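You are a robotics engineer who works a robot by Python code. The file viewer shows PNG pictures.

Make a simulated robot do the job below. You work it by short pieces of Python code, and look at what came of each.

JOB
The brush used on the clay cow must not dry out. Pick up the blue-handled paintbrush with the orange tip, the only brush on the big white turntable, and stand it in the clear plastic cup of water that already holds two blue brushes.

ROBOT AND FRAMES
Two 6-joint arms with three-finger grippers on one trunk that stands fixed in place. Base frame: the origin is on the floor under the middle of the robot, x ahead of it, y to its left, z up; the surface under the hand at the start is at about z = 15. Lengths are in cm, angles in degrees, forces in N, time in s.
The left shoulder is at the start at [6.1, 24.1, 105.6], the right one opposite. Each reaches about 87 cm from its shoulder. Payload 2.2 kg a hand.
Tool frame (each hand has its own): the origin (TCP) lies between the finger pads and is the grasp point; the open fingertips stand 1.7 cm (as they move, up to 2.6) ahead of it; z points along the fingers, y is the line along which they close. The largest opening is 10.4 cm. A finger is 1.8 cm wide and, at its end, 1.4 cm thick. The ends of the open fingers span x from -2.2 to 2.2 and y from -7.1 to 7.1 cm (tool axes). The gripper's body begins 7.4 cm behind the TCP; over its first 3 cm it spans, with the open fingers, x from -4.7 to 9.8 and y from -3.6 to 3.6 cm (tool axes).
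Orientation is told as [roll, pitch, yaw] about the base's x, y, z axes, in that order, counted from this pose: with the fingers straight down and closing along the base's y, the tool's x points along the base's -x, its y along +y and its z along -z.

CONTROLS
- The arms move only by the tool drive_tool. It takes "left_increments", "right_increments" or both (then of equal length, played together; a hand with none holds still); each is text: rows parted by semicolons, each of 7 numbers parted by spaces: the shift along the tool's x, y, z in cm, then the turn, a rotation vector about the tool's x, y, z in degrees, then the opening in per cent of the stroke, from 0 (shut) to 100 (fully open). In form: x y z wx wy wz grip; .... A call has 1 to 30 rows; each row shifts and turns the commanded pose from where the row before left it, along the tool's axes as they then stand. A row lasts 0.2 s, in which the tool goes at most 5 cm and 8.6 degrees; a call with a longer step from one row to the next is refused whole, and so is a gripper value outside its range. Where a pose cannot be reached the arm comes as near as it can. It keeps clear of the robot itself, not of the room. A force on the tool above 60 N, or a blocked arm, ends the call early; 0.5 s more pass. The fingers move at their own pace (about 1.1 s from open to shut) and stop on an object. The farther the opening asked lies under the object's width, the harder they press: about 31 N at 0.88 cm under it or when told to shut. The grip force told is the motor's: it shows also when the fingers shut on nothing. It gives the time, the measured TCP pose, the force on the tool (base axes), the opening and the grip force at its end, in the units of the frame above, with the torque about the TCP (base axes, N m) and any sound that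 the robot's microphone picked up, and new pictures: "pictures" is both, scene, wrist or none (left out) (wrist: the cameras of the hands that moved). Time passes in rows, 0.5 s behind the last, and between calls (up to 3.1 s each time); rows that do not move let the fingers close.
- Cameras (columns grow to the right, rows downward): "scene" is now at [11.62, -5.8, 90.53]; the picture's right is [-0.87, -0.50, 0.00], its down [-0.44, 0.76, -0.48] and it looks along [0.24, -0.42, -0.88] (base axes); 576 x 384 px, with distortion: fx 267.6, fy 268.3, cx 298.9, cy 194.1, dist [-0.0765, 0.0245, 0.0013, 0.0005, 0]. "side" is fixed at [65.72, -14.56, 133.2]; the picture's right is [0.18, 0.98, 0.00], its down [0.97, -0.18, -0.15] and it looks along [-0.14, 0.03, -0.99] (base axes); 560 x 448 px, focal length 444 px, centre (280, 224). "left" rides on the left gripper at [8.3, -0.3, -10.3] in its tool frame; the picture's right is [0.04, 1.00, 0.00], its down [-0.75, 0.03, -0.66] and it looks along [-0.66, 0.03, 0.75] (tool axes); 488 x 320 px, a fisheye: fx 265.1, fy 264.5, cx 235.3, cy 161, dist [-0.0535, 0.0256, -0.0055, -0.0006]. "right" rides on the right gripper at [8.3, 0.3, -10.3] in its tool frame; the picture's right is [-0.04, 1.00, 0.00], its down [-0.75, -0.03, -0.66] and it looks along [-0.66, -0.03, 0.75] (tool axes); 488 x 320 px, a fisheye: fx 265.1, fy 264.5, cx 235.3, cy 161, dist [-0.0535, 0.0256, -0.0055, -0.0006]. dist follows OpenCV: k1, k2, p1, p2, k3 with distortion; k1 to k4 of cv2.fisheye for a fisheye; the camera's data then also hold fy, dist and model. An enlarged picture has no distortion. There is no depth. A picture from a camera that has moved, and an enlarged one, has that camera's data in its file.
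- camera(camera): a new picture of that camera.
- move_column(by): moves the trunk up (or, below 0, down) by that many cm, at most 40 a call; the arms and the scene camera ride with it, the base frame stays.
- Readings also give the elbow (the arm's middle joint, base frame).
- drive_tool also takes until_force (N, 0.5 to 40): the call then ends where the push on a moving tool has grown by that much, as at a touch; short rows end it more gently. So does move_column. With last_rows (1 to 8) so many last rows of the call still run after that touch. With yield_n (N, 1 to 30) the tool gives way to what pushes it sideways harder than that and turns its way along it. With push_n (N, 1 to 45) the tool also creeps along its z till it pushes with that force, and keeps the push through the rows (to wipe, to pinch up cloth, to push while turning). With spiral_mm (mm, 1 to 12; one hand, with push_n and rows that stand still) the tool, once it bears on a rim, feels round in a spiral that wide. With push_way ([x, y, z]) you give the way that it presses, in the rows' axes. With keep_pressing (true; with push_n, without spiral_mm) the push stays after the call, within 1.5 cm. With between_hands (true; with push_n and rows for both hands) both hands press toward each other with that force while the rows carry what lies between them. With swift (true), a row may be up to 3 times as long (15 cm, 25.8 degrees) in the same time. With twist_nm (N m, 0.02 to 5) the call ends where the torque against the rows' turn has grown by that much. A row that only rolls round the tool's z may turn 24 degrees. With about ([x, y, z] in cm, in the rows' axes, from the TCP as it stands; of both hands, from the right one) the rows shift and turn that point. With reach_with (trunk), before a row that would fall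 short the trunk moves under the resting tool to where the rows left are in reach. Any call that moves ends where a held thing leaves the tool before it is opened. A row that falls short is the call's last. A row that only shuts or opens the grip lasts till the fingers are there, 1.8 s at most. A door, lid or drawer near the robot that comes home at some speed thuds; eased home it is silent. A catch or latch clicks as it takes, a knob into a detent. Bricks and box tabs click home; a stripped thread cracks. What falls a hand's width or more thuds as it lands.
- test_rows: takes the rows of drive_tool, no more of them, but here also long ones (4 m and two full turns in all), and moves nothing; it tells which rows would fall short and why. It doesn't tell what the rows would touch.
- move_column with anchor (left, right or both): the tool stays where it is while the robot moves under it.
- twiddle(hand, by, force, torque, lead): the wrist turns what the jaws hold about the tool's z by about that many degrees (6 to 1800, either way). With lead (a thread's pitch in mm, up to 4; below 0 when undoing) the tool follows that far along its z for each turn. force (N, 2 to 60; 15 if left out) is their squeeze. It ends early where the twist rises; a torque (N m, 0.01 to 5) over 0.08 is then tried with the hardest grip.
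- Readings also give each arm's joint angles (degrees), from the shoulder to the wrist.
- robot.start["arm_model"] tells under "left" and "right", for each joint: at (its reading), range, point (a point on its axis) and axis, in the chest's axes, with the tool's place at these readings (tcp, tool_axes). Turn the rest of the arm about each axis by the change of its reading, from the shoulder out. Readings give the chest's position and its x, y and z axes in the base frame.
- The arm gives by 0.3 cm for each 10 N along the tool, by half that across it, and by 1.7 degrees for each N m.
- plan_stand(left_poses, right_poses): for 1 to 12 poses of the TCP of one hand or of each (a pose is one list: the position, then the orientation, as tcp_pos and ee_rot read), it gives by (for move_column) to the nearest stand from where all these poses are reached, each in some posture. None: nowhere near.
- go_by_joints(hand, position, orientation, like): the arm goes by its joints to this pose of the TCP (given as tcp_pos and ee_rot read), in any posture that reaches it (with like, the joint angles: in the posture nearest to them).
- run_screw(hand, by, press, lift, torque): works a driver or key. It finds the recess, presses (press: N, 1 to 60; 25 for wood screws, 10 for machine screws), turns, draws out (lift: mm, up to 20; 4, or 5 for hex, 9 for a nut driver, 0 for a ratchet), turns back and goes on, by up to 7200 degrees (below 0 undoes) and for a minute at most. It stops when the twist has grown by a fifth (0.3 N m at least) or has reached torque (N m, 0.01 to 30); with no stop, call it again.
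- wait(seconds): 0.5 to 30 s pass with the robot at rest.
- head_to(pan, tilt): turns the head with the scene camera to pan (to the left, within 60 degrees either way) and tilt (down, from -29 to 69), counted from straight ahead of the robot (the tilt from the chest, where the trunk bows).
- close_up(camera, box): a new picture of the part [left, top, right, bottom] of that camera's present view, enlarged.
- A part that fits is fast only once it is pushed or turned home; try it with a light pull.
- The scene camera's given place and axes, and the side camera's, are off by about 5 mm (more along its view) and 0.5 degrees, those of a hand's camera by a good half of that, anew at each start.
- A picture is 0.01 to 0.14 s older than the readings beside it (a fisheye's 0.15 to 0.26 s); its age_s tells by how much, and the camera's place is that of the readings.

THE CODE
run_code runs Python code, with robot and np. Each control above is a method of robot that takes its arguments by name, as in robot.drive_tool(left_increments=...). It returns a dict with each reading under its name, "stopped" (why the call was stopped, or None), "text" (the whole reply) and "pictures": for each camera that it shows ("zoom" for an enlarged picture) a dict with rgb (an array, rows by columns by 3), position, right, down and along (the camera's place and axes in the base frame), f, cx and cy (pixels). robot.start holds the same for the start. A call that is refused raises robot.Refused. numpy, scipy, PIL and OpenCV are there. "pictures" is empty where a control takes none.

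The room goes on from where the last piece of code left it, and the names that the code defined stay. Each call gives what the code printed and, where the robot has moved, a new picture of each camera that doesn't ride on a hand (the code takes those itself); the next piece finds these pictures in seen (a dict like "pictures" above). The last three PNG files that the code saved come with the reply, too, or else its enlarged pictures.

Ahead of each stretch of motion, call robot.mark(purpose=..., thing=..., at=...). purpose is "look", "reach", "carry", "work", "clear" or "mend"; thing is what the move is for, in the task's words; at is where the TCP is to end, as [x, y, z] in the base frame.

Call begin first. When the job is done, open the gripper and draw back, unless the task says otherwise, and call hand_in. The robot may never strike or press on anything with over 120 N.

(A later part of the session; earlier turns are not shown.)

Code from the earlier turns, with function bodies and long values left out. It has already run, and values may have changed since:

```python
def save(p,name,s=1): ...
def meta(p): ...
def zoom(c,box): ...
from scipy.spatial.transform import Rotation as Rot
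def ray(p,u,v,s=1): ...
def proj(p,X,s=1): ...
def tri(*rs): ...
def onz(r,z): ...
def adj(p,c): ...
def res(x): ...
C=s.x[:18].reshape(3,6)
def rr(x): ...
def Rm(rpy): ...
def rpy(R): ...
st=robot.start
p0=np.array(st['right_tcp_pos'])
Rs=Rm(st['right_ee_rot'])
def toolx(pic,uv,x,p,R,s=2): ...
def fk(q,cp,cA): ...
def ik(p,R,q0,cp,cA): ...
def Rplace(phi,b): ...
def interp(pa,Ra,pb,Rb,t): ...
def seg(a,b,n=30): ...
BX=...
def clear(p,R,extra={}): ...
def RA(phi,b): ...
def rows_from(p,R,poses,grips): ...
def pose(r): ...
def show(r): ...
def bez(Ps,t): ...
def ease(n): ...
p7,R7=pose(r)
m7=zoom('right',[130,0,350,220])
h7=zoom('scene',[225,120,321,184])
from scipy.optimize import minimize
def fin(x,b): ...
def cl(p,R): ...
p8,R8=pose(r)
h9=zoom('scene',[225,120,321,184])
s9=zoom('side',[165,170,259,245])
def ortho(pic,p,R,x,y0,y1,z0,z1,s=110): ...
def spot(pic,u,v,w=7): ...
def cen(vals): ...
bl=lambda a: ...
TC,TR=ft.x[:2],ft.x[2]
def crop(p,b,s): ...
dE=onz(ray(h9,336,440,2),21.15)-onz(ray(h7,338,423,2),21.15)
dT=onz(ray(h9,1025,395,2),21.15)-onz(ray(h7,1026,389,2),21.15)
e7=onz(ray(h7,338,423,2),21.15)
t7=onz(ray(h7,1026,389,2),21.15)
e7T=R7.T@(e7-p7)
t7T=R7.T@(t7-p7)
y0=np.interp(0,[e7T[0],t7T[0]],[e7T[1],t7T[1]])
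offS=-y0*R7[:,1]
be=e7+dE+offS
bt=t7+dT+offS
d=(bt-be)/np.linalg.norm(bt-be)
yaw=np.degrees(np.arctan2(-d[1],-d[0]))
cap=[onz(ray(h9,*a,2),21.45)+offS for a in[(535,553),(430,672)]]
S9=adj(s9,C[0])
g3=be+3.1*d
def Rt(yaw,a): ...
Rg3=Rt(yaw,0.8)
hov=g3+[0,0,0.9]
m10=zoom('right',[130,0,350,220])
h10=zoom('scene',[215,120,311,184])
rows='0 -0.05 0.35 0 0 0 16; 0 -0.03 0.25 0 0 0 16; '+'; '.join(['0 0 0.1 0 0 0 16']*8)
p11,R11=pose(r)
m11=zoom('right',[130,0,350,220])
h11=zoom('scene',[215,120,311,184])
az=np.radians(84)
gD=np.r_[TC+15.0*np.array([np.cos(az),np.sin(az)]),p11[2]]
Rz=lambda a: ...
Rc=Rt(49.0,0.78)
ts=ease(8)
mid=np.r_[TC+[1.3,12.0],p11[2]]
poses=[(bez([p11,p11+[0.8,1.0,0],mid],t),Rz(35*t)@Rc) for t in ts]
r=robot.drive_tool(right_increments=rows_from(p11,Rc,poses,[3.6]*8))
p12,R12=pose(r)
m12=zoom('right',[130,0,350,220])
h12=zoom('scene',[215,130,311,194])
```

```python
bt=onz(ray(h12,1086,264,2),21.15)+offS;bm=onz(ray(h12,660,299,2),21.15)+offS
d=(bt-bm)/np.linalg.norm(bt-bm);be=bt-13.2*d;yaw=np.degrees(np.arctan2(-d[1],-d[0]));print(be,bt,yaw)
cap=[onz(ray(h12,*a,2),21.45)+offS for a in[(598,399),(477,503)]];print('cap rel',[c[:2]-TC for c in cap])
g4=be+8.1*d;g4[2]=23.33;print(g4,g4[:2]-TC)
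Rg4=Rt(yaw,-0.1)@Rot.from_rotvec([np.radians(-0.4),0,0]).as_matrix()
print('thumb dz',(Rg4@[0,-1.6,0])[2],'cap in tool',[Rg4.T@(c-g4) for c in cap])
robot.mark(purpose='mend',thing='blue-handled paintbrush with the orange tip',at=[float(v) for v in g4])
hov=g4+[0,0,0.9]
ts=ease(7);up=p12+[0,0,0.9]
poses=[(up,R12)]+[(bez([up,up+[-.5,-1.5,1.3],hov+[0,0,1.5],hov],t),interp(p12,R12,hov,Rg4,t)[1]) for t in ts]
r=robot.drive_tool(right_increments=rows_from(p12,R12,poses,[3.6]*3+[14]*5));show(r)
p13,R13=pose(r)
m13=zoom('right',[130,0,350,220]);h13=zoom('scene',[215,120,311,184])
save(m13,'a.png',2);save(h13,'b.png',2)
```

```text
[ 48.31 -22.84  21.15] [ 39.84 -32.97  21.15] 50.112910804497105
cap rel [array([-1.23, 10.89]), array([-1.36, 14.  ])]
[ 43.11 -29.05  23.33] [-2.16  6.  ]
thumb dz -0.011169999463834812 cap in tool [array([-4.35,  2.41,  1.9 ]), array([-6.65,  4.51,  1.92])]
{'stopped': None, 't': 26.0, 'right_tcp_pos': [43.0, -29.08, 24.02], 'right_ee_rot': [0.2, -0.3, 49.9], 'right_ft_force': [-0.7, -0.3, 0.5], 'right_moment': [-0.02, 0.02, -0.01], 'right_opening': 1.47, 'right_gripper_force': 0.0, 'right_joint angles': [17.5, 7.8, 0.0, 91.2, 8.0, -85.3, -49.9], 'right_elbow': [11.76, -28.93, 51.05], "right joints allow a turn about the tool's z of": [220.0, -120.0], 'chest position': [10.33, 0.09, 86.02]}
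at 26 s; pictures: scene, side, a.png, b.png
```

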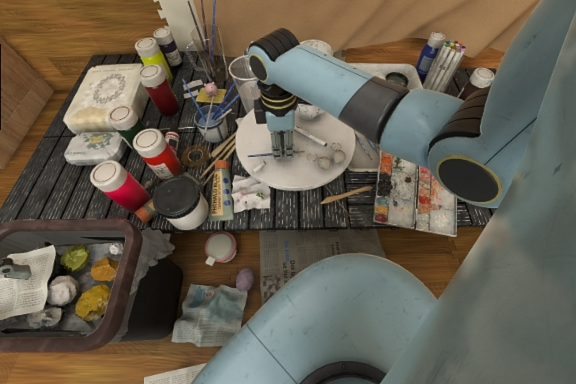

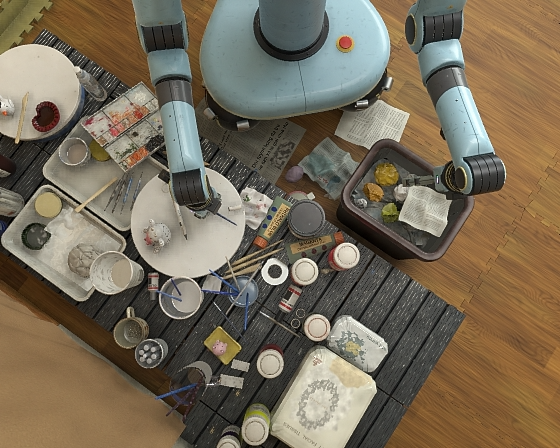

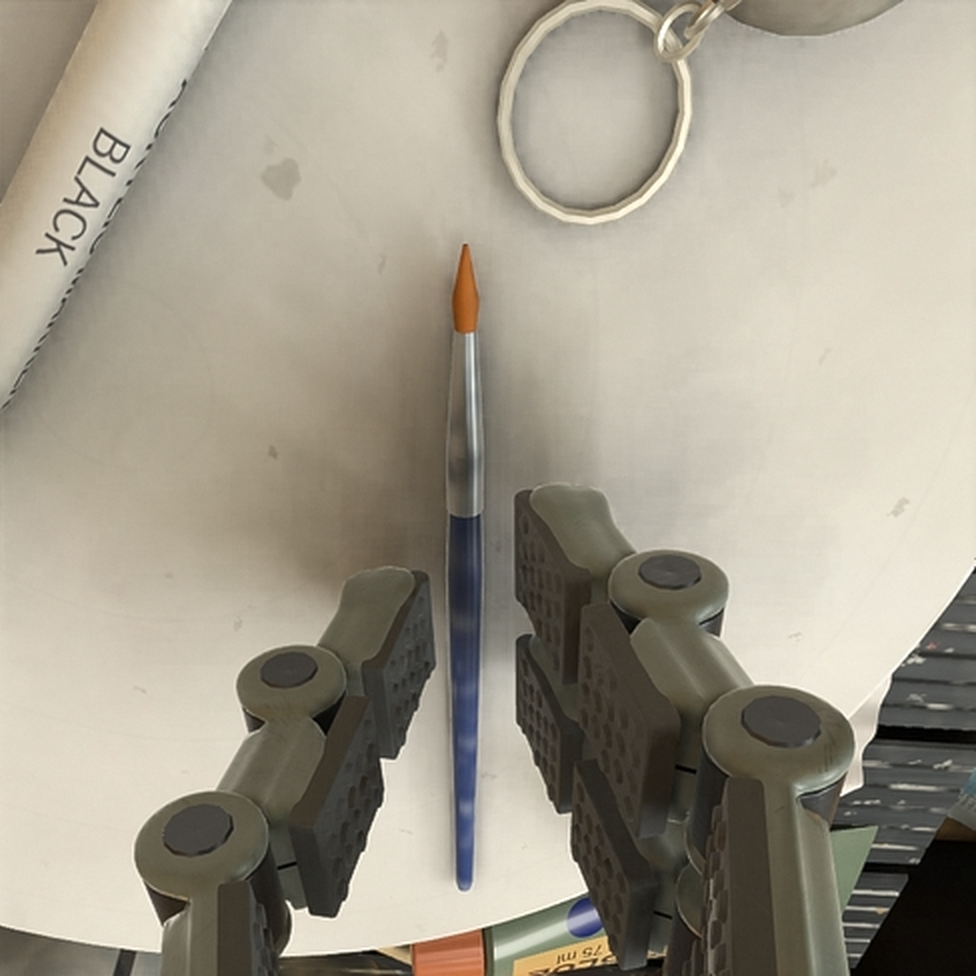

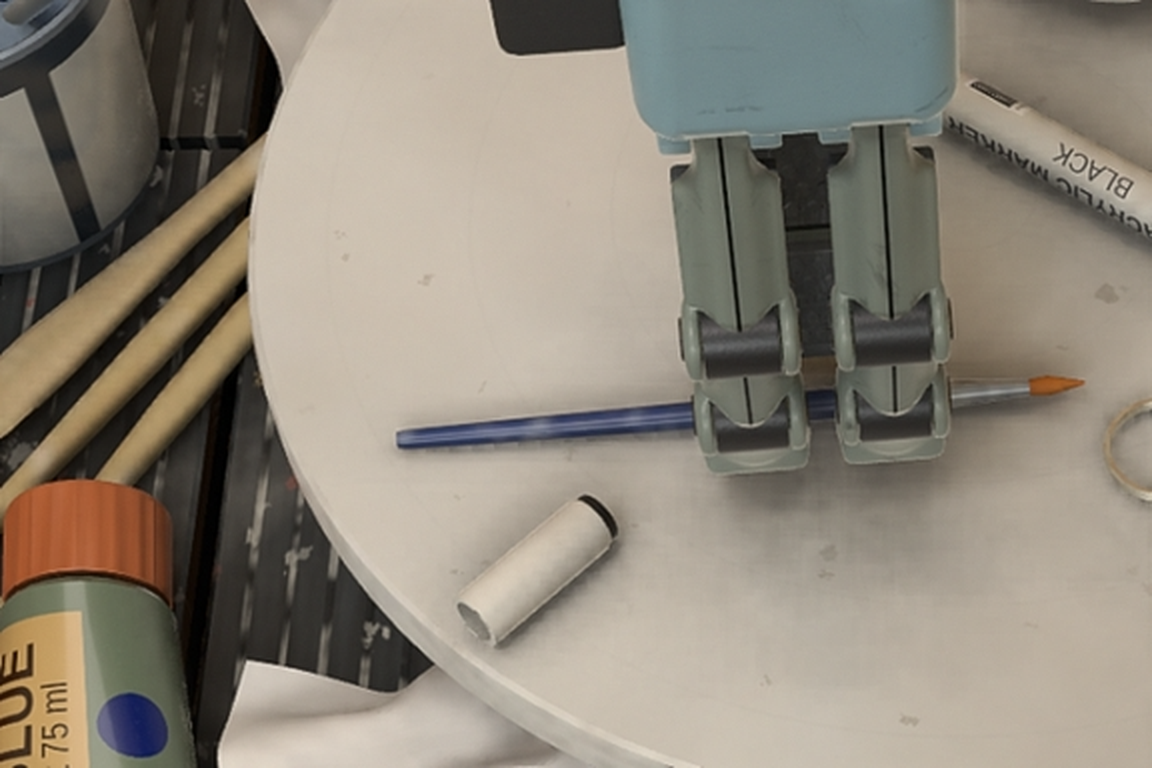

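```python
def campose(pic):
    Mt=np.array([[-0.04,1,0],[-0.75,-0.03,-0.66],[-0.66,-0.03,0.75]])
    pr=st['pictures']['right'];M0=np.stack([pr['right'],pr['down'],pr['along']],1)
    M=np.stack([pic['right'],pic['down'],pic['along']],1)
    R=Rot.from_matrix(M@M0.T@Rs).as_matrix();return pic['position']-R@(Rs.T@(pr['position']-p0)),R
for pic,pp in[(m7,[(486,832),(456,337)]),(m13,[(464,888),(466,516),(465,244)])]:
    p,R=campose(pic);print(p,[R.T@(onz(ray(pic,*a,2),21.17)-p) for a in pp])
sn=seen['scene'];S0n=adj(seen['side'],C[0])
print('jar',tri(ray(sn,177,197),ray(S0n,305,217)),onz(ray(S0n,287,217),26))
print('tube cap',tri(ray(sn,222,163),ray(S0n,261,241)))
rows='0 -0.05 0.3 0 0 0.5 14; 0 -0.03 0.2 0 0 0.3 14; '+'; '.join(['0 0 0.1 0 0 0 14']*8)
r=robot.drive_tool(right_increments=rows,until_force=2.5);show(r)
p14,R14=pose(r)
```

```text
[ 44.63 -27.5   23.28] [array([-5.15,  0.31,  2.12]), array([4.28, 0.16, 2.1 ])]
[ 43.06 -29.15  24.13] [array([-7.93, -0.24,  3.03]), array([1.27, 0.17, 2.95]), array([5.18, 0.31, 2.92])]
jar (array([49.86, -5.57, 22.79]), [0.02, 0.02]) [ 49.56 -10.17  26.  ]
tube cap (array([ 53.29, -17.98,  18.31]), [0.4, 0.4])
{'stopped': "stopped in row 8 (right hand): the force on the tool changed by as much as was asked; the commanded pose now lies on the row's line, as far along as the tool got", 't': 28.0, 'right_tcp_pos': [43.26, -29.08, 23.49], 'right_ee_rot': [0.2, 0.0, 49.3], 'right_ft_force': [-0.2, -0.1, 2.6], 'right_moment': [-0.02, 0.03, -0.01], 'right_opening': 1.43, 'right_gripper_force': 0.1, 'right_joint angles': [18.1, 7.7, 0.0, 89.0, 7.9, -83.8, -49.4], 'right_elbow': [12.11, -28.71, 51.03], "right joints allow a turn about the tool's z of": [220.0, -120.0], 'chest position': [10.32, 0.1, 86.03]}
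at 28 s; pictures: scene, side
```

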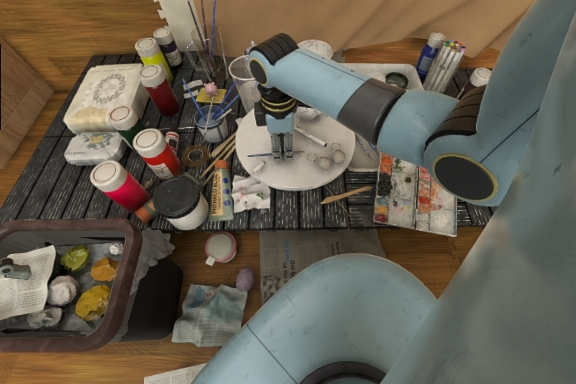

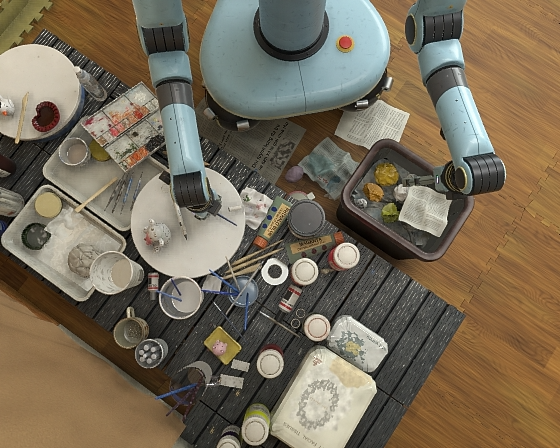

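```python
m14=zoom('right',[130,0,350,220]);save(m14,'a.png',2)
Rc=Rm([0.22,-0.2,49.25]);pc=np.array([43.2,-29.1,23.35])
az=74;uR=np.array([np.cos(np.radians(az)),np.sin(np.radians(az)),0])
gD=np.r_[TC,23.35]+uR*(TR+4.5-7.95)
lz=np.array([0,0,.55]);ts=ease(8)
poses=[(pc,Rc),(pc,Rc),(pc+[0,0,.25],Rc),(pc+lz,Rc)]+[(bez([pc,pc+[4.2,0.8,0],gD],t)+lz,Rz((az-49.25)*t)@Rc) for t in ts]
RD=poses[-1][1];poses+=[(gD+[0,0,.3],RD),(gD+[0,0,.14],RD)]
capP=seg(cap[0],cap[1]);mk=seg([50.4,-35.6,21.5],[37.8,-37.7,21.5])
for p,R in poses:
    T=(capP-p)@R;dd=np.linalg.norm(np.maximum(0,abs(T[:,:2])-[2.2,1.8]),axis=1).min()-.58
    br=seg(p+R@[-8,0,2.1],p+R@[5.3,0,2.1]);print(p,round(dd,1),[round(np.linalg.norm(br[:,None]-X[None],axis=2).min()-.85,1) for X in(capP,mk)])
rowsD=rows_from(pc,Rc,poses,[5.2]*len(poses))
```

```text
[ 43.2  -29.1   23.35] 1.7 [np.float64(1.7), np.float64(3.4)]
[ 43.2  -29.1   23.35] 1.7 [np.float64(1.7), np.float64(3.4)]
[ 43.2 -29.1  23.6] 1.6 [np.float64(1.7), np.float64(3.4)]
[ 43.2 -29.1  23.9] 1.6 [np.float64(1.8), np.float64(3.4)]
[ 43.79 -28.97  23.9 ] 1.4 [np.float64(2.0), np.float64(3.3)]
[ 44.67 -28.69  23.9 ] 1.2 [np.float64(2.3), np.float64(3.2)]
[ 45.66 -28.21  23.9 ] 1.2 [np.float64(2.7), np.float64(3.3)]
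[ 46.58 -27.52  23.9 ] 1.4 [np.float64(3.0), np.float64(3.6)]
[ 47.33 -26.66  23.9 ] 1.6 [np.float64(3.2), np.float64(4.1)]
[ 47.86 -25.74  23.9 ] 1.7 [np.float64(3.3), np.float64(4.7)]
[ 48.18 -24.91  23.9 ] 1.8 [np.float64(3.3), np.float64(5.4)]
[ 48.33 -24.37  23.9 ] 1.8 [np.float64(3.3), np.float64(5.8)]
[ 48.33 -24.37  23.65] 1.8 [np.float64(3.3), np.float64(5.8)]
[ 48.33 -24.37  23.49] 1.8 [np.float64(3.3), np.float64(5.8)]
at 28 s; pictures: a.png
```

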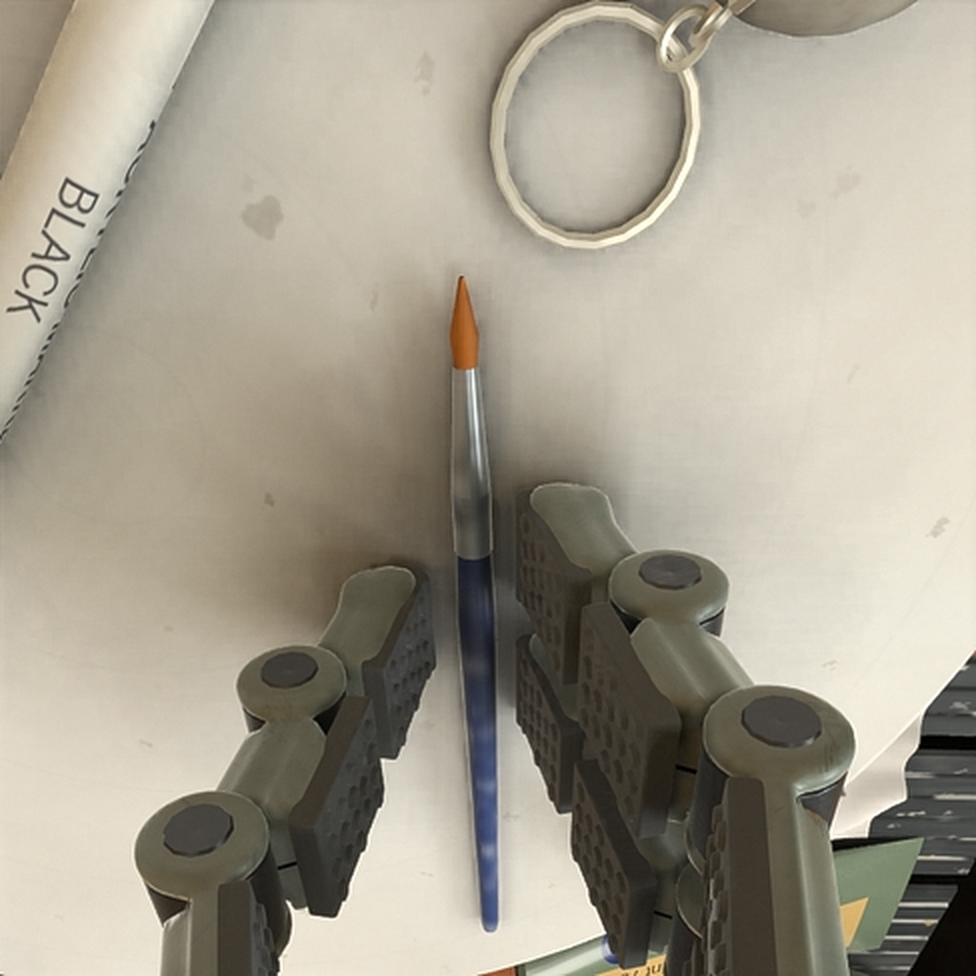

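```python
robot.mark(purpose='mend',thing='shift the paintbrush so its handle overhangs the turntable for a deeper grip',at=[float(v) for v in gD])
poses2=[(pc,Rc)]+poses
r=robot.drive_tool(right_increments=rows_from(pc,Rc,poses2,[5.2]*len(poses2)));show(r)
p15,R15=pose(r)
m15=zoom('right',[130,0,350,220]);h15=zoom('scene',[205,125,301,189])
save(m15,'a.png',2);save(h15,'b.png',2)
```

```text
{'stopped': None, 't': 31.6, 'right_tcp_pos': [48.34, -24.43, 23.48], 'right_ee_rot': [0.5, -0.1, 73.8], 'right_ft_force': [0.2, -0.2, 0.2], 'right_moment': [-0.01, 0.0, -0.01], 'right_opening': 0.67, 'right_gripper_force': 3.9, 'right_joint angles': [26.8, 0.4, 0.0, 80.7, 0.5, -84.3, -73.9], 'right_elbow': [17.33, -24.08, 51.06], "right joints allow a turn about the tool's z of": [240.0, -90.0], 'chest position': [10.33, 0.1, 86.02]}
at 32 s; pictures: scene, side, a.png, b.png
```

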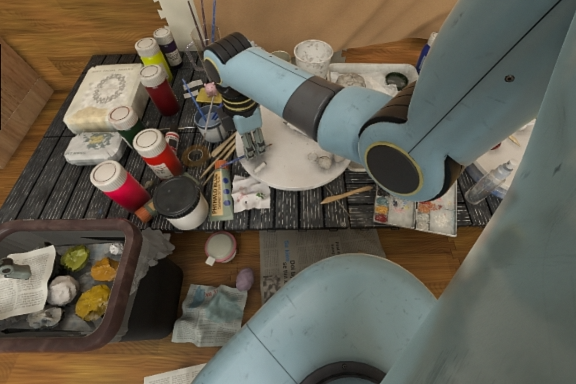

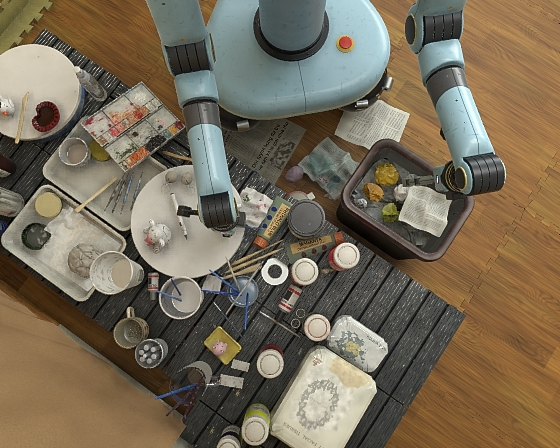

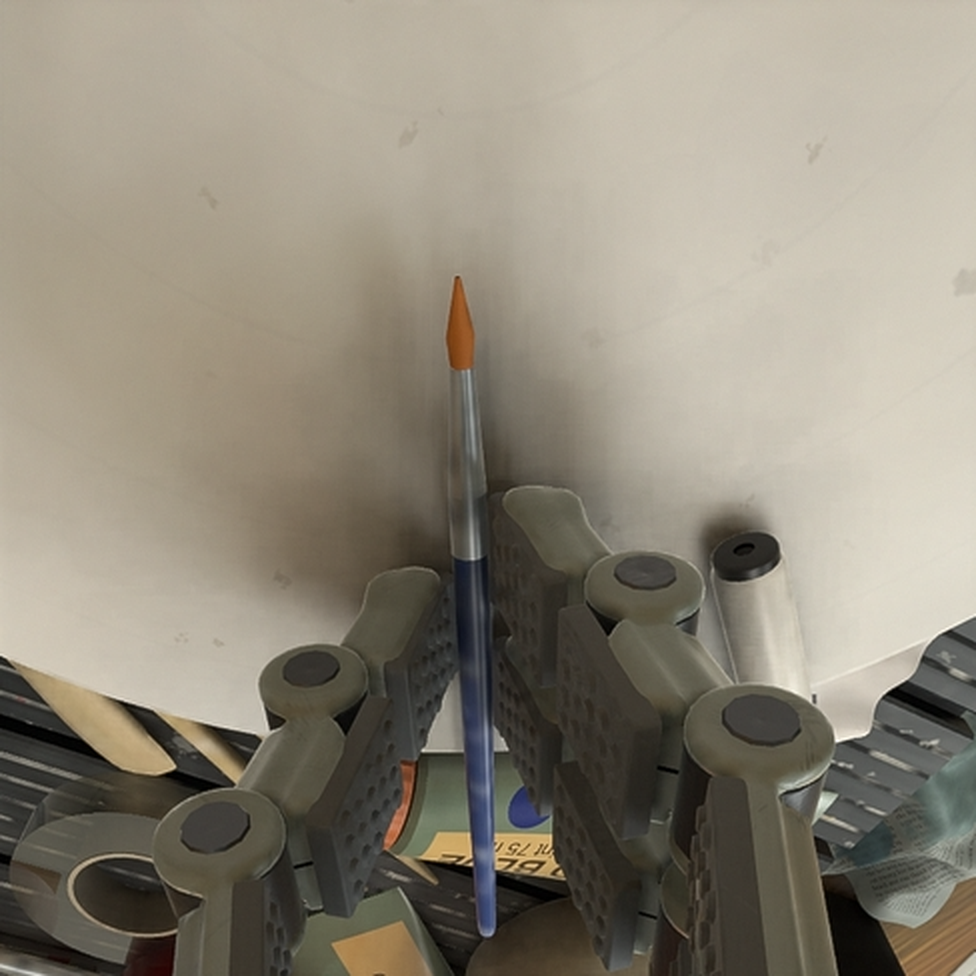

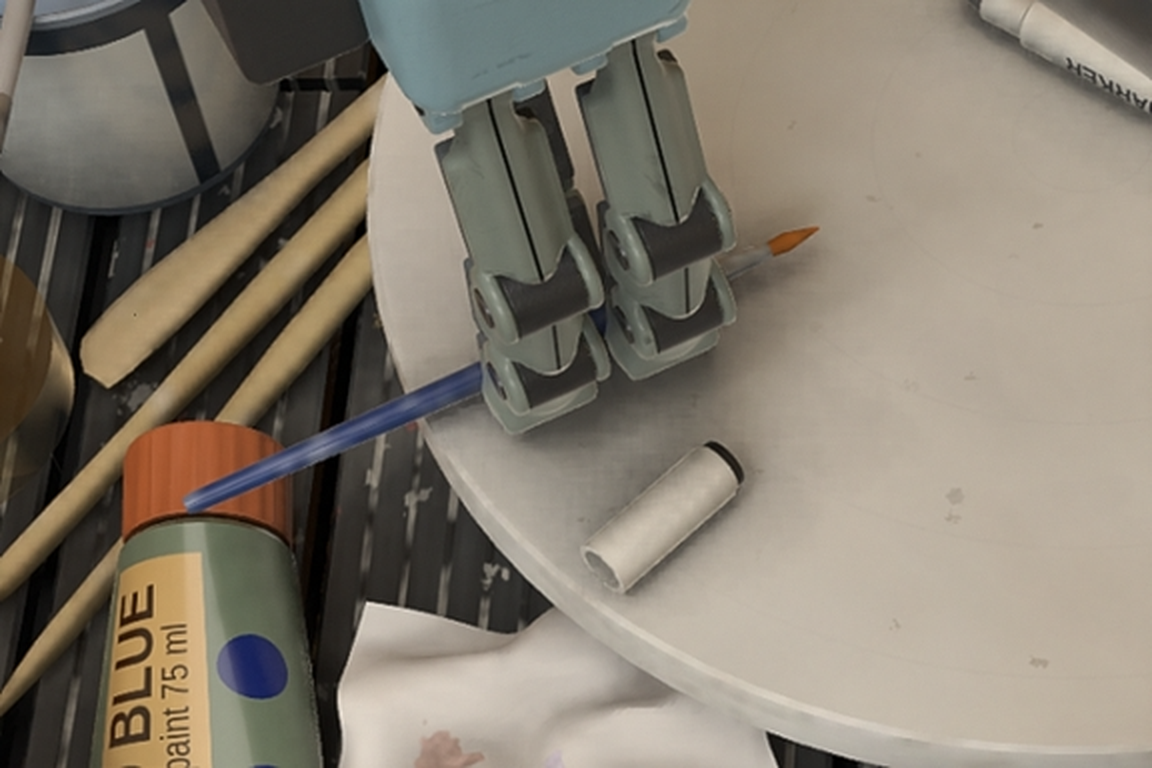

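```python
p,R=campose(m15);print([R.T@(onz(ray(m15,*a,2),z)-p) for a,z in[((486,935),21.2),((480,752),20.88)]])
print(np.linalg.norm(onz(ray(h15,186,505,2),21.2)-onz(ray(h15,418,412,2),20.88)))
r=robot.drive_tool(right_increments='0 0 0.08 0 0 0 5.2');show(r)
r=robot.drive_tool(right_increments='0 0 0 0 0 0 15');show(r)
p16,R16=pose(r)
m16=zoom('right',[130,0,350,220]);h16=zoom('scene',[205,125,301,189])
save(m16,'a.png',2);save(h16,'b.png',2)
```

```text
[array([-8.74,  0.22,  2.33]), array([-3.48,  0.24,  2.63])]
4.6701083122134435
{'stopped': None, 't': 32.1, 'right_tcp_pos': [48.34, -24.31, 23.47], 'right_ee_rot': [0.3, 0.1, 73.8], 'right_ft_force': [-0.4, 0.6, 0.2], 'right_moment': [0.05, 0.0, 0.02], 'right_opening': 0.67, 'right_gripper_force': 3.4, 'right_joint angles': [26.8, 0.4, 0.0, 80.5, 0.5, -84.2, -73.9], 'right_elbow': [17.33, -24.08, 51.06], "right joints allow a turn about the tool's z of": [240.0, -90.0], 'chest position': [10.33, 0.1, 86.02]}
{'stopped': None, 't': 32.7, 'right_tcp_pos': [48.32, -24.32, 23.39], 'right_ee_rot': [0.5, 0.0, 73.8], 'right_ft_force': [-0.4, -0.2, 0.2], 'right_mean force': [-0.17, -0.13, 0.2], 'right_moment': [0.02, -0.01, -0.01], 'right_opening': 1.57, 'right_gripper_force': 0.1, 'right_joint angles': [26.9, 0.4, 0.0, 80.3, 0.5, -84.1, -73.9], 'right_elbow': [17.33, -24.37, 51.08], "right joints allow a turn about the tool's z of": [240.0, -90.0], 'chest position': [10.33, 0.1, 86.02]}
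at 33 s; pictures: scene, side, a.png, b.png
```

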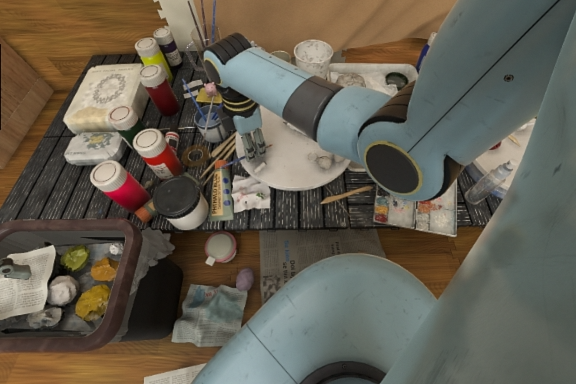

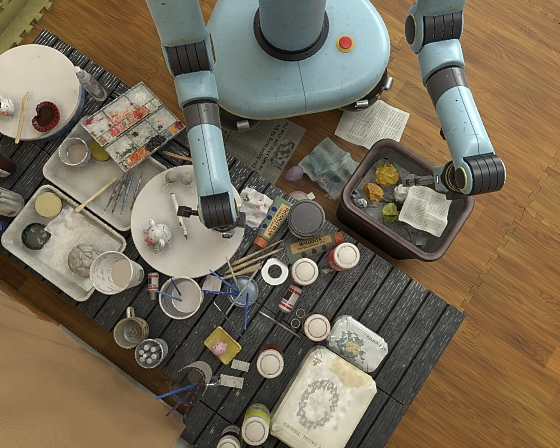

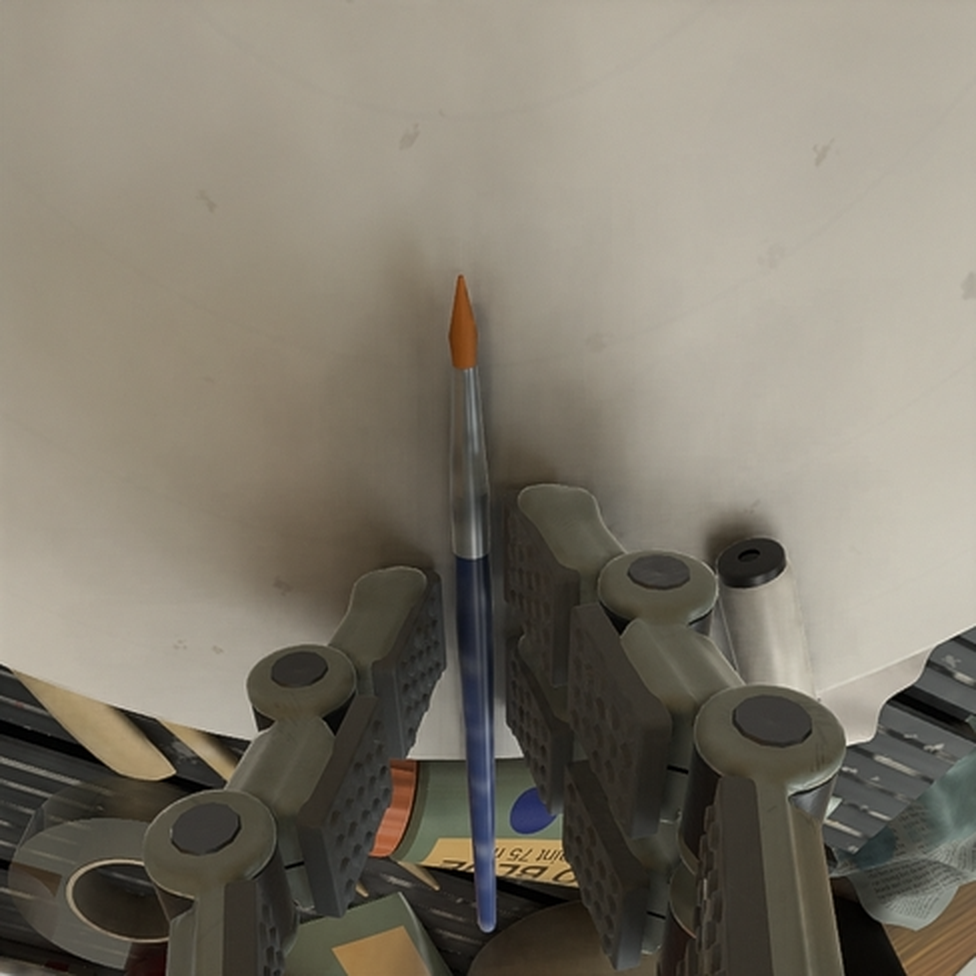

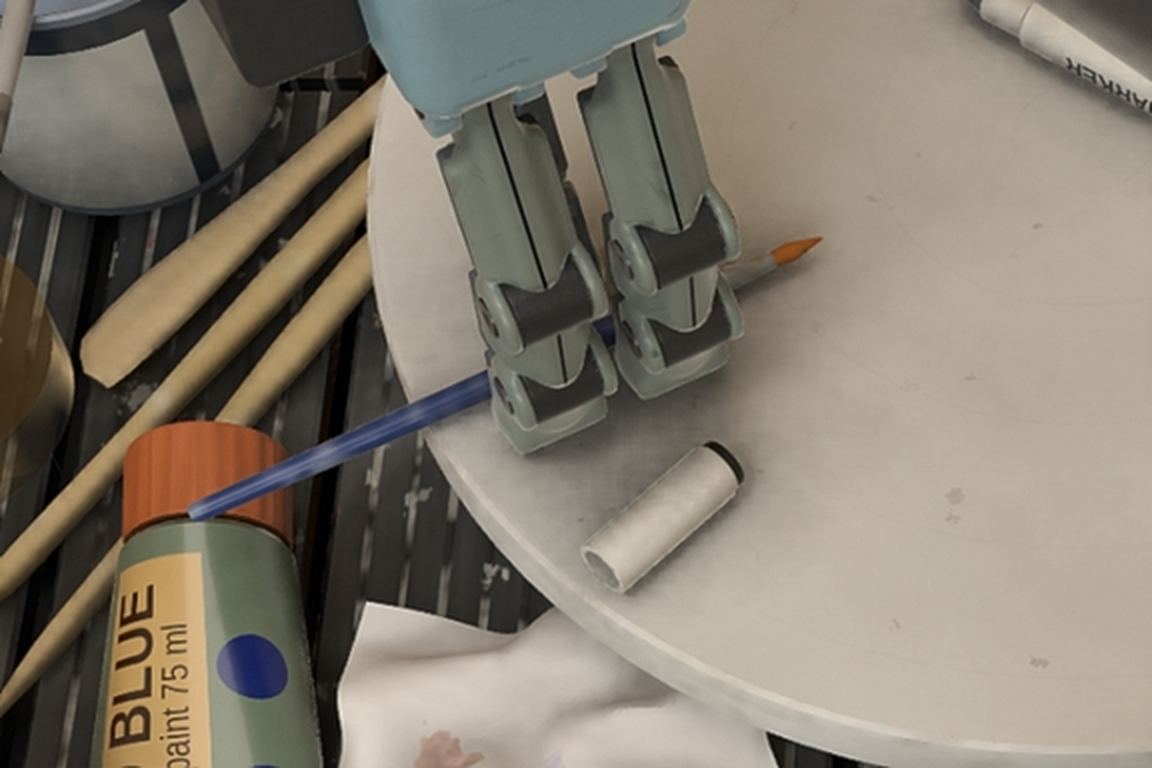

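```python
m17=zoom('right',[130,0,350,220])
c17=[2*(218+cen(bl(m17['rgb'][v,218:262]))) for v in(285,370)];print(c17)
assert abs(c17[0]-473)<10 and abs(c17[1]-481)<10
pc=np.array([48.33,-24.35,23.41]);Rc=Rm([0.43,0.0,73.8])
Rg5=Rm([0,0,73.8]);g5=pc+Rg5@[-6.35,0.03,0];g5[2]=23.02
robot.mark(purpose='reach',thing='overhanging handle of the blue-handled paintbrush',at=[float(v) for v in g5])
ts=ease(7);zs=[.25,.45,.5,.5,.5,.4,.15]
poses=[(np.r_[(pc+(g5-pc)*t)[:2],pc[2]+z],interp(pc,Rc,g5,Rg5,t)[1]) for t,z in zip(ts,zs)]+[(g5+[0,0,.2],Rg5),(g5,Rg5)]
r=robot.drive_tool(right_increments=rows_from(pc,Rc,poses,[15]*len(poses)));show(r)
p18,R18=pose(r)
m18=zoom('right',[130,0,350,220]);h18=zoom('scene',[195,125,291,189])
save(m18,'a.png',2);save(h18,'b.png',2)
```

```text
[np.float64(475.6038338658147), np.float64(480.5672514619883)]
{'stopped': None, 't': 35.0, 'right_tcp_pos': [50.03, -18.21, 23.06], 'right_ee_rot': [-0.3, -0.2, 73.9], 'right_ft_force': [-0.7, 0.7, -0.3], 'right_moment': [0.01, -0.03, 0.0], 'right_opening': 1.57, 'right_gripper_force': 0.1, 'right_joint angles': [29.7, -7.4, 0.0, 75.6, -7.3, -81.6, -72.0], 'right_elbow': [18.78, -19.9, 51.85], "right joints allow a turn about the tool's z of": [240.0, -100.0], 'chest position': [10.33, 0.1, 86.02]}
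at 35 s; pictures: scene, side, a.png, b.png
```

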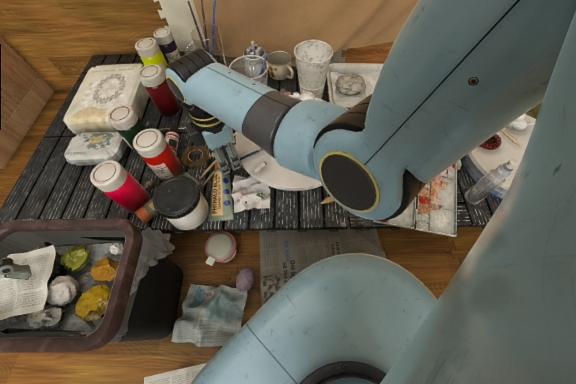

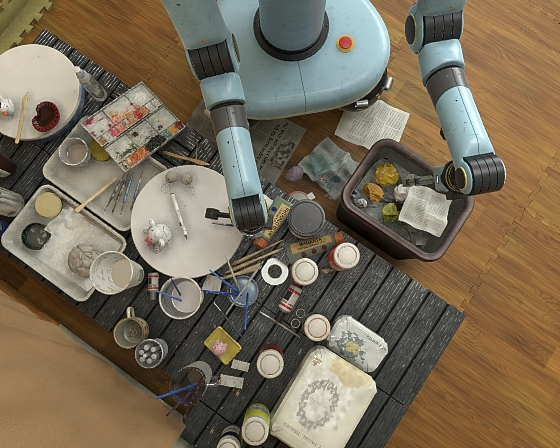

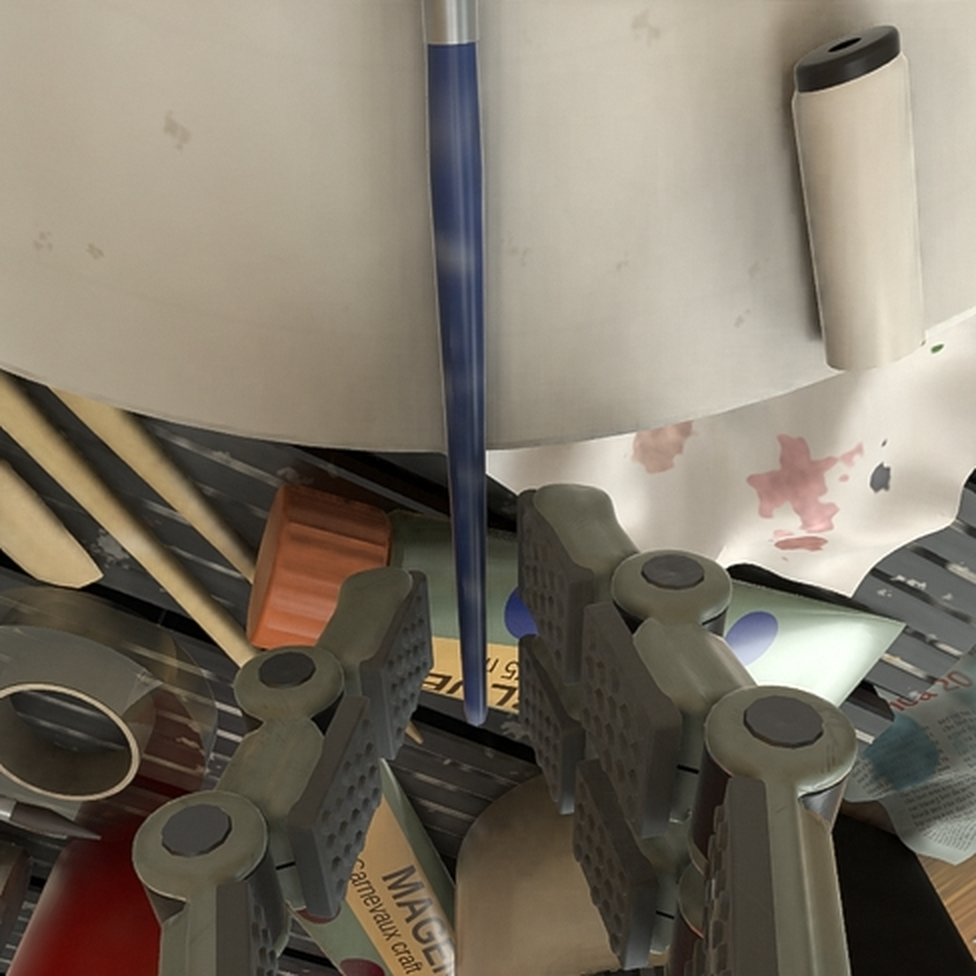

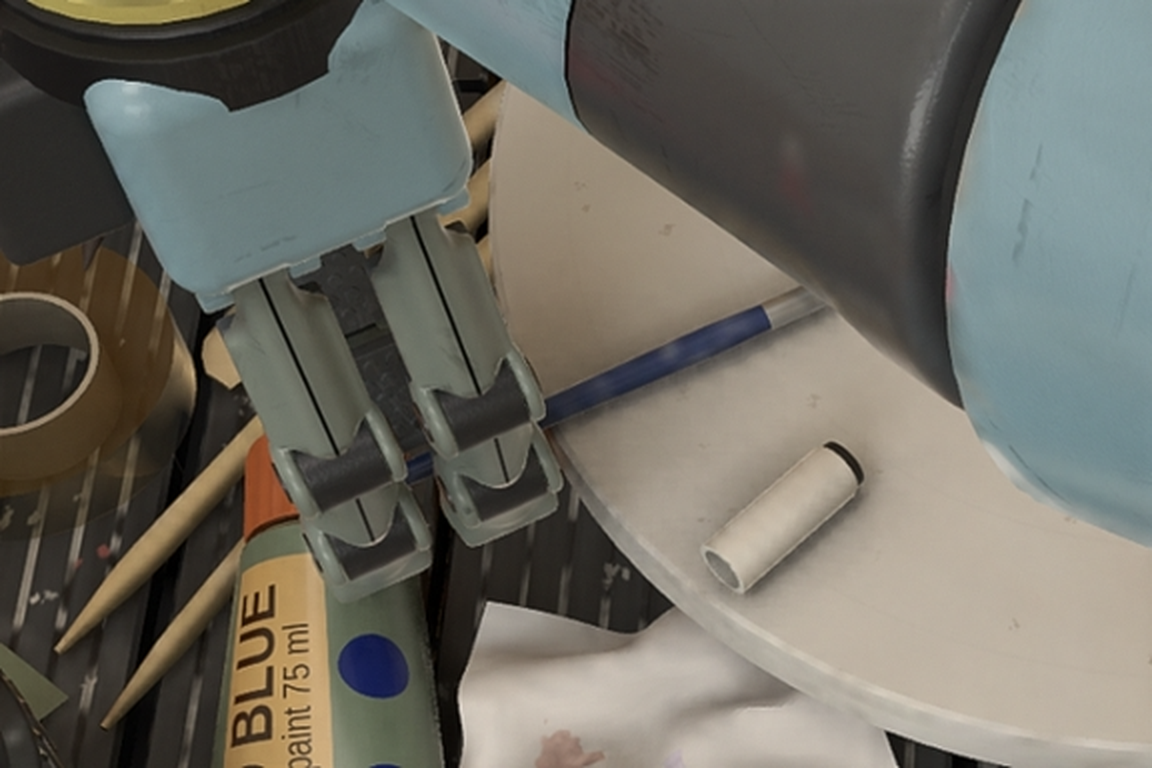

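```python
r=robot.drive_tool(right_increments='0 0 0 0 0 0 2.8; 0 0 0 0 0 0 2.8; 0 0 0 0 0 0 2.8');show(r)
p19,R19=pose(r)
m19=zoom('right',[130,0,350,220]);h19=zoom('scene',[195,125,291,189])
save(m19,'a.png',2);save(h19,'b.png',2)
```

```text
{'stopped': None, 't': 35.9, 'right_tcp_pos': [50.15, -18.18, 23.12], 'right_ee_rot': [-0.2, -0.2, 73.9], 'right_ft_force': [0.6, -0.4, 0.3], 'right_mean force': [0.21, 0.19, -0.17], 'right_moment': [0.0, -0.02, -0.03], 'right_opening': 0.5, 'right_gripper_force': 7.5, 'right_joint angles': [29.8, -7.5, 0.0, 75.5, -7.4, -81.7, -72.0], 'right_elbow': [18.88, -19.79, 51.79], "right joints allow a turn about the tool's z of": [240.0, -100.0], 'chest position': [10.33, 0.1, 86.02]}
at 36 s; pictures: scene, side, a.png, b.png
```

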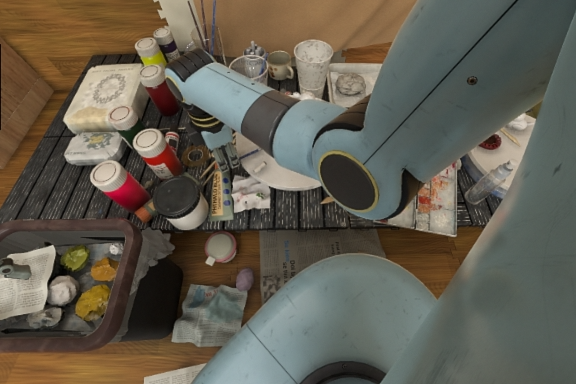

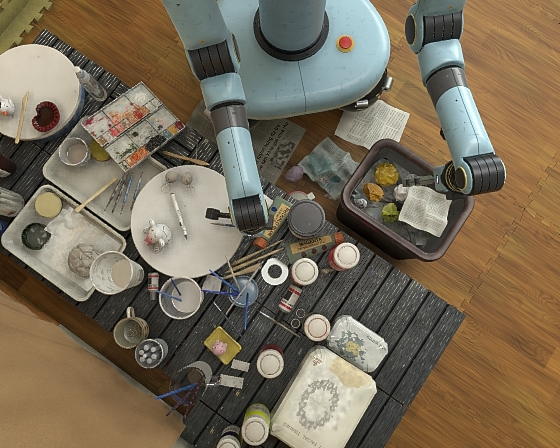

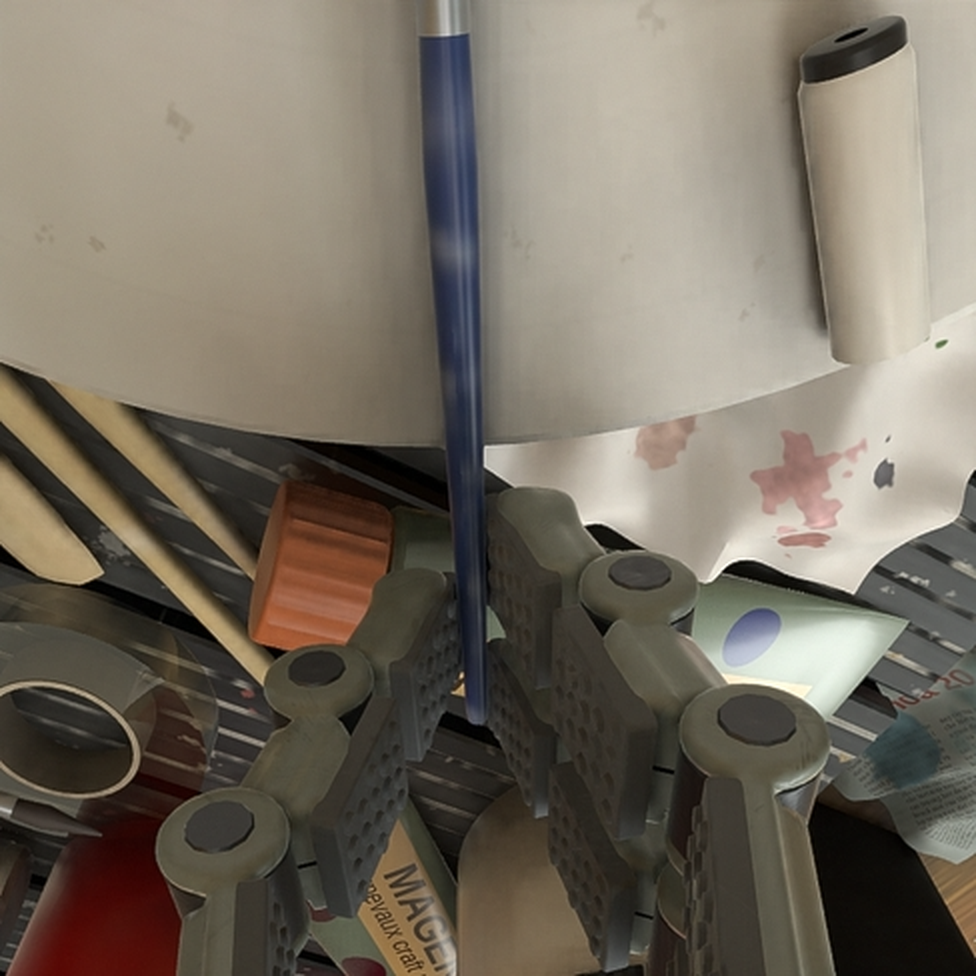

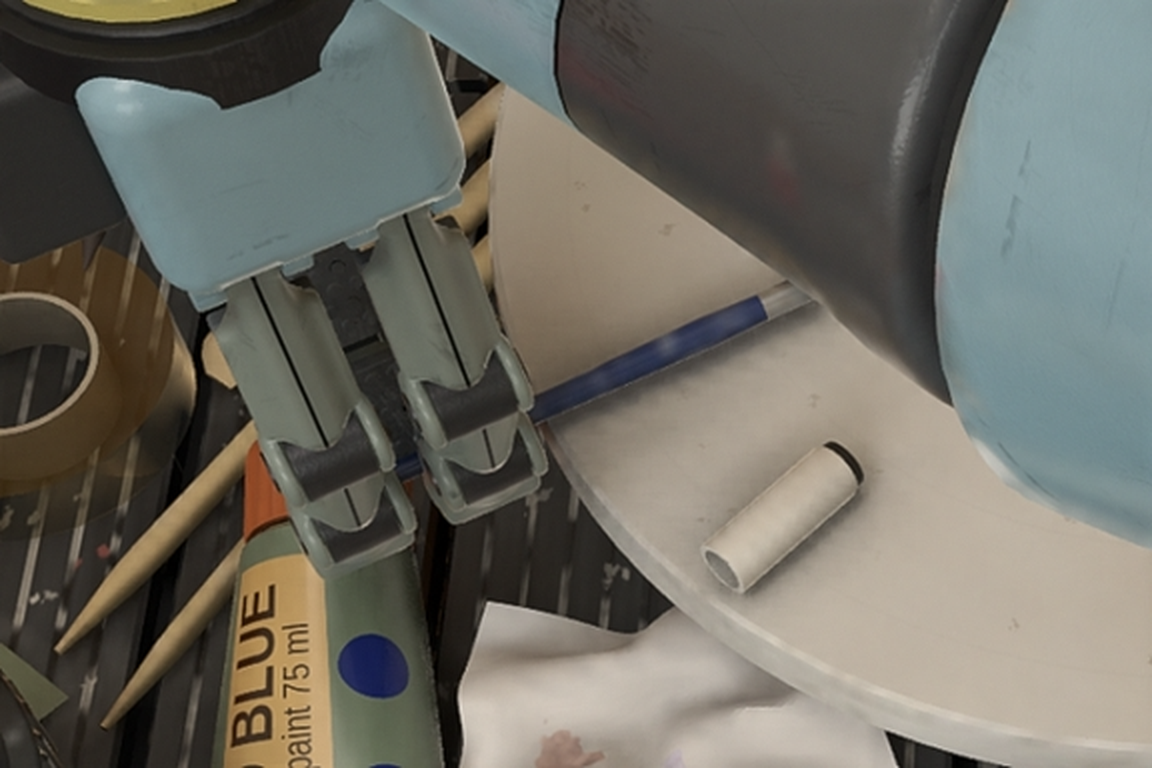

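```python
tipT=np.array([11.4,-0.15,1.75]);EX={'brush':([-1.9,-.35,1.55],[11.4,.25,2.1])}
BX['tips']=([-2.2,-1.9,0.7],[2.2,1.9,2.5]);BX['dist']=([-2.25,-3.0,-2.3],[2.25,3.0,0.7]);BX['fing']=([-2.25,-3.65,-7.4],[2.25,3.65,-2.3])
for b in(20,24,27):
    s=minimize(lambda x:x[3],[-36,1.7,.6,1.5],constraints={'type':'ineq','fun':lambda x:cl(*fin(x,b))-.6},bounds=[(-39,-25),(0,3),(-1,1),(-3,3)],method='SLSQP')
    p,R=fin(s.x,b);print(b,s.x,p,'tip',p+R@tipT,clear(p,R,EX))
pf,Rp=fin([-37,2.6,.9,1.2],24)
robot.mark(purpose='carry',thing='blue-handled paintbrush to the clear plastic cup of water',at=[float(v) for v in pf])
dd=Rg5[:,0]
poses=[(g5+[0,0,z]+dd*x,Rg5) for x,z in[(0,.35),(0.05,1.1),(0.6,2.0),(1.8,2.7),(3.2,3.2)]]
r=robot.drive_tool(right_increments=rows_from(g5,Rg5,poses,[2.8]*len(poses)));show(r)
pc,Rc=poses[-1]
m20=zoom('right',[130,0,350,220]);save(m20,'a.png',2)
```

```text
20 [-39.     1.63   0.67   1.65] [ 64.28 -37.04  31.41] tip [ 62.43 -35.73  20.09] {'rim': (0.6, 'dist'), 'wall': (0.6, 'brush'), 'lb': (1.9, 'dist'), 'db': (0.6, 'fing'), 'odb': (1.6, 'dist'), 'olb': (1.9, 'cam'), 'stick': (1.2, 'cam'), 'ear': (6.9, 'palm'), 'head': (7.9, 'wrist'), 'body': (8.7, 'cam'), 'marker': (5.2, 'cam')}
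24 [-39.     2.72   0.88   1.37] [ 65.31 -37.6   31.26] tip [ 62.85 -35.8   20.14] {'rim': (0.6, 'dist'), 'wall': (0.6, 'dist'), 'lb': (1.5, 'dist'), 'db': (0.6, 'fing'), 'odb': (2.0, 'fing'), 'olb': (1.2, 'cam'), 'stick': (1.0, 'cam'), 'ear': (7.3, 'palm'), 'head': (8.1, 'wrist'), 'body': (8.8, 'cam'), 'marker': (5.7, 'cam')}
27 [-39.     2.93   0.85   1.18] [ 65.48 -37.78  31.18] tip [ 62.58 -35.62  20.22] {'rim': (0.6, 'dist'), 'wall': (0.6, 'brush'), 'lb': (1.4, 'dist'), 'db': (0.6, 'fing'), 'odb': (2.2, 'fing'), 'olb': (1.3, 'cam'), 'stick': (1.0, 'cam'), 'ear': (7.6, 'palm'), 'head': (8.4, 'wrist'), 'body': (8.9, 'cam'), 'marker': (6.0, 'cam')}
{'stopped': None, 't': 37.3, 'right_tcp_pos': [49.14, -21.38, 26.19], 'right_ee_rot': [-0.3, -0.2, 73.9], 'right_ft_force': [0.1, -0.5, -0.6], 'right_moment': [0.0, 0.01, 0.02], 'right_opening': 0.5, 'right_gripper_force': 8.2, 'right_joint angles': [27.1, -3.9, 0.0, 85.0, -3.7, -88.3, -73.5], 'right_elbow': [17.29, -21.79, 50.9], "right joints allow a turn about the tool's z of": [240.0, -90.0], 'chest position': [10.33, 0.1, 86.02]}
at 37 s; pictures: scene, side, a.png
```

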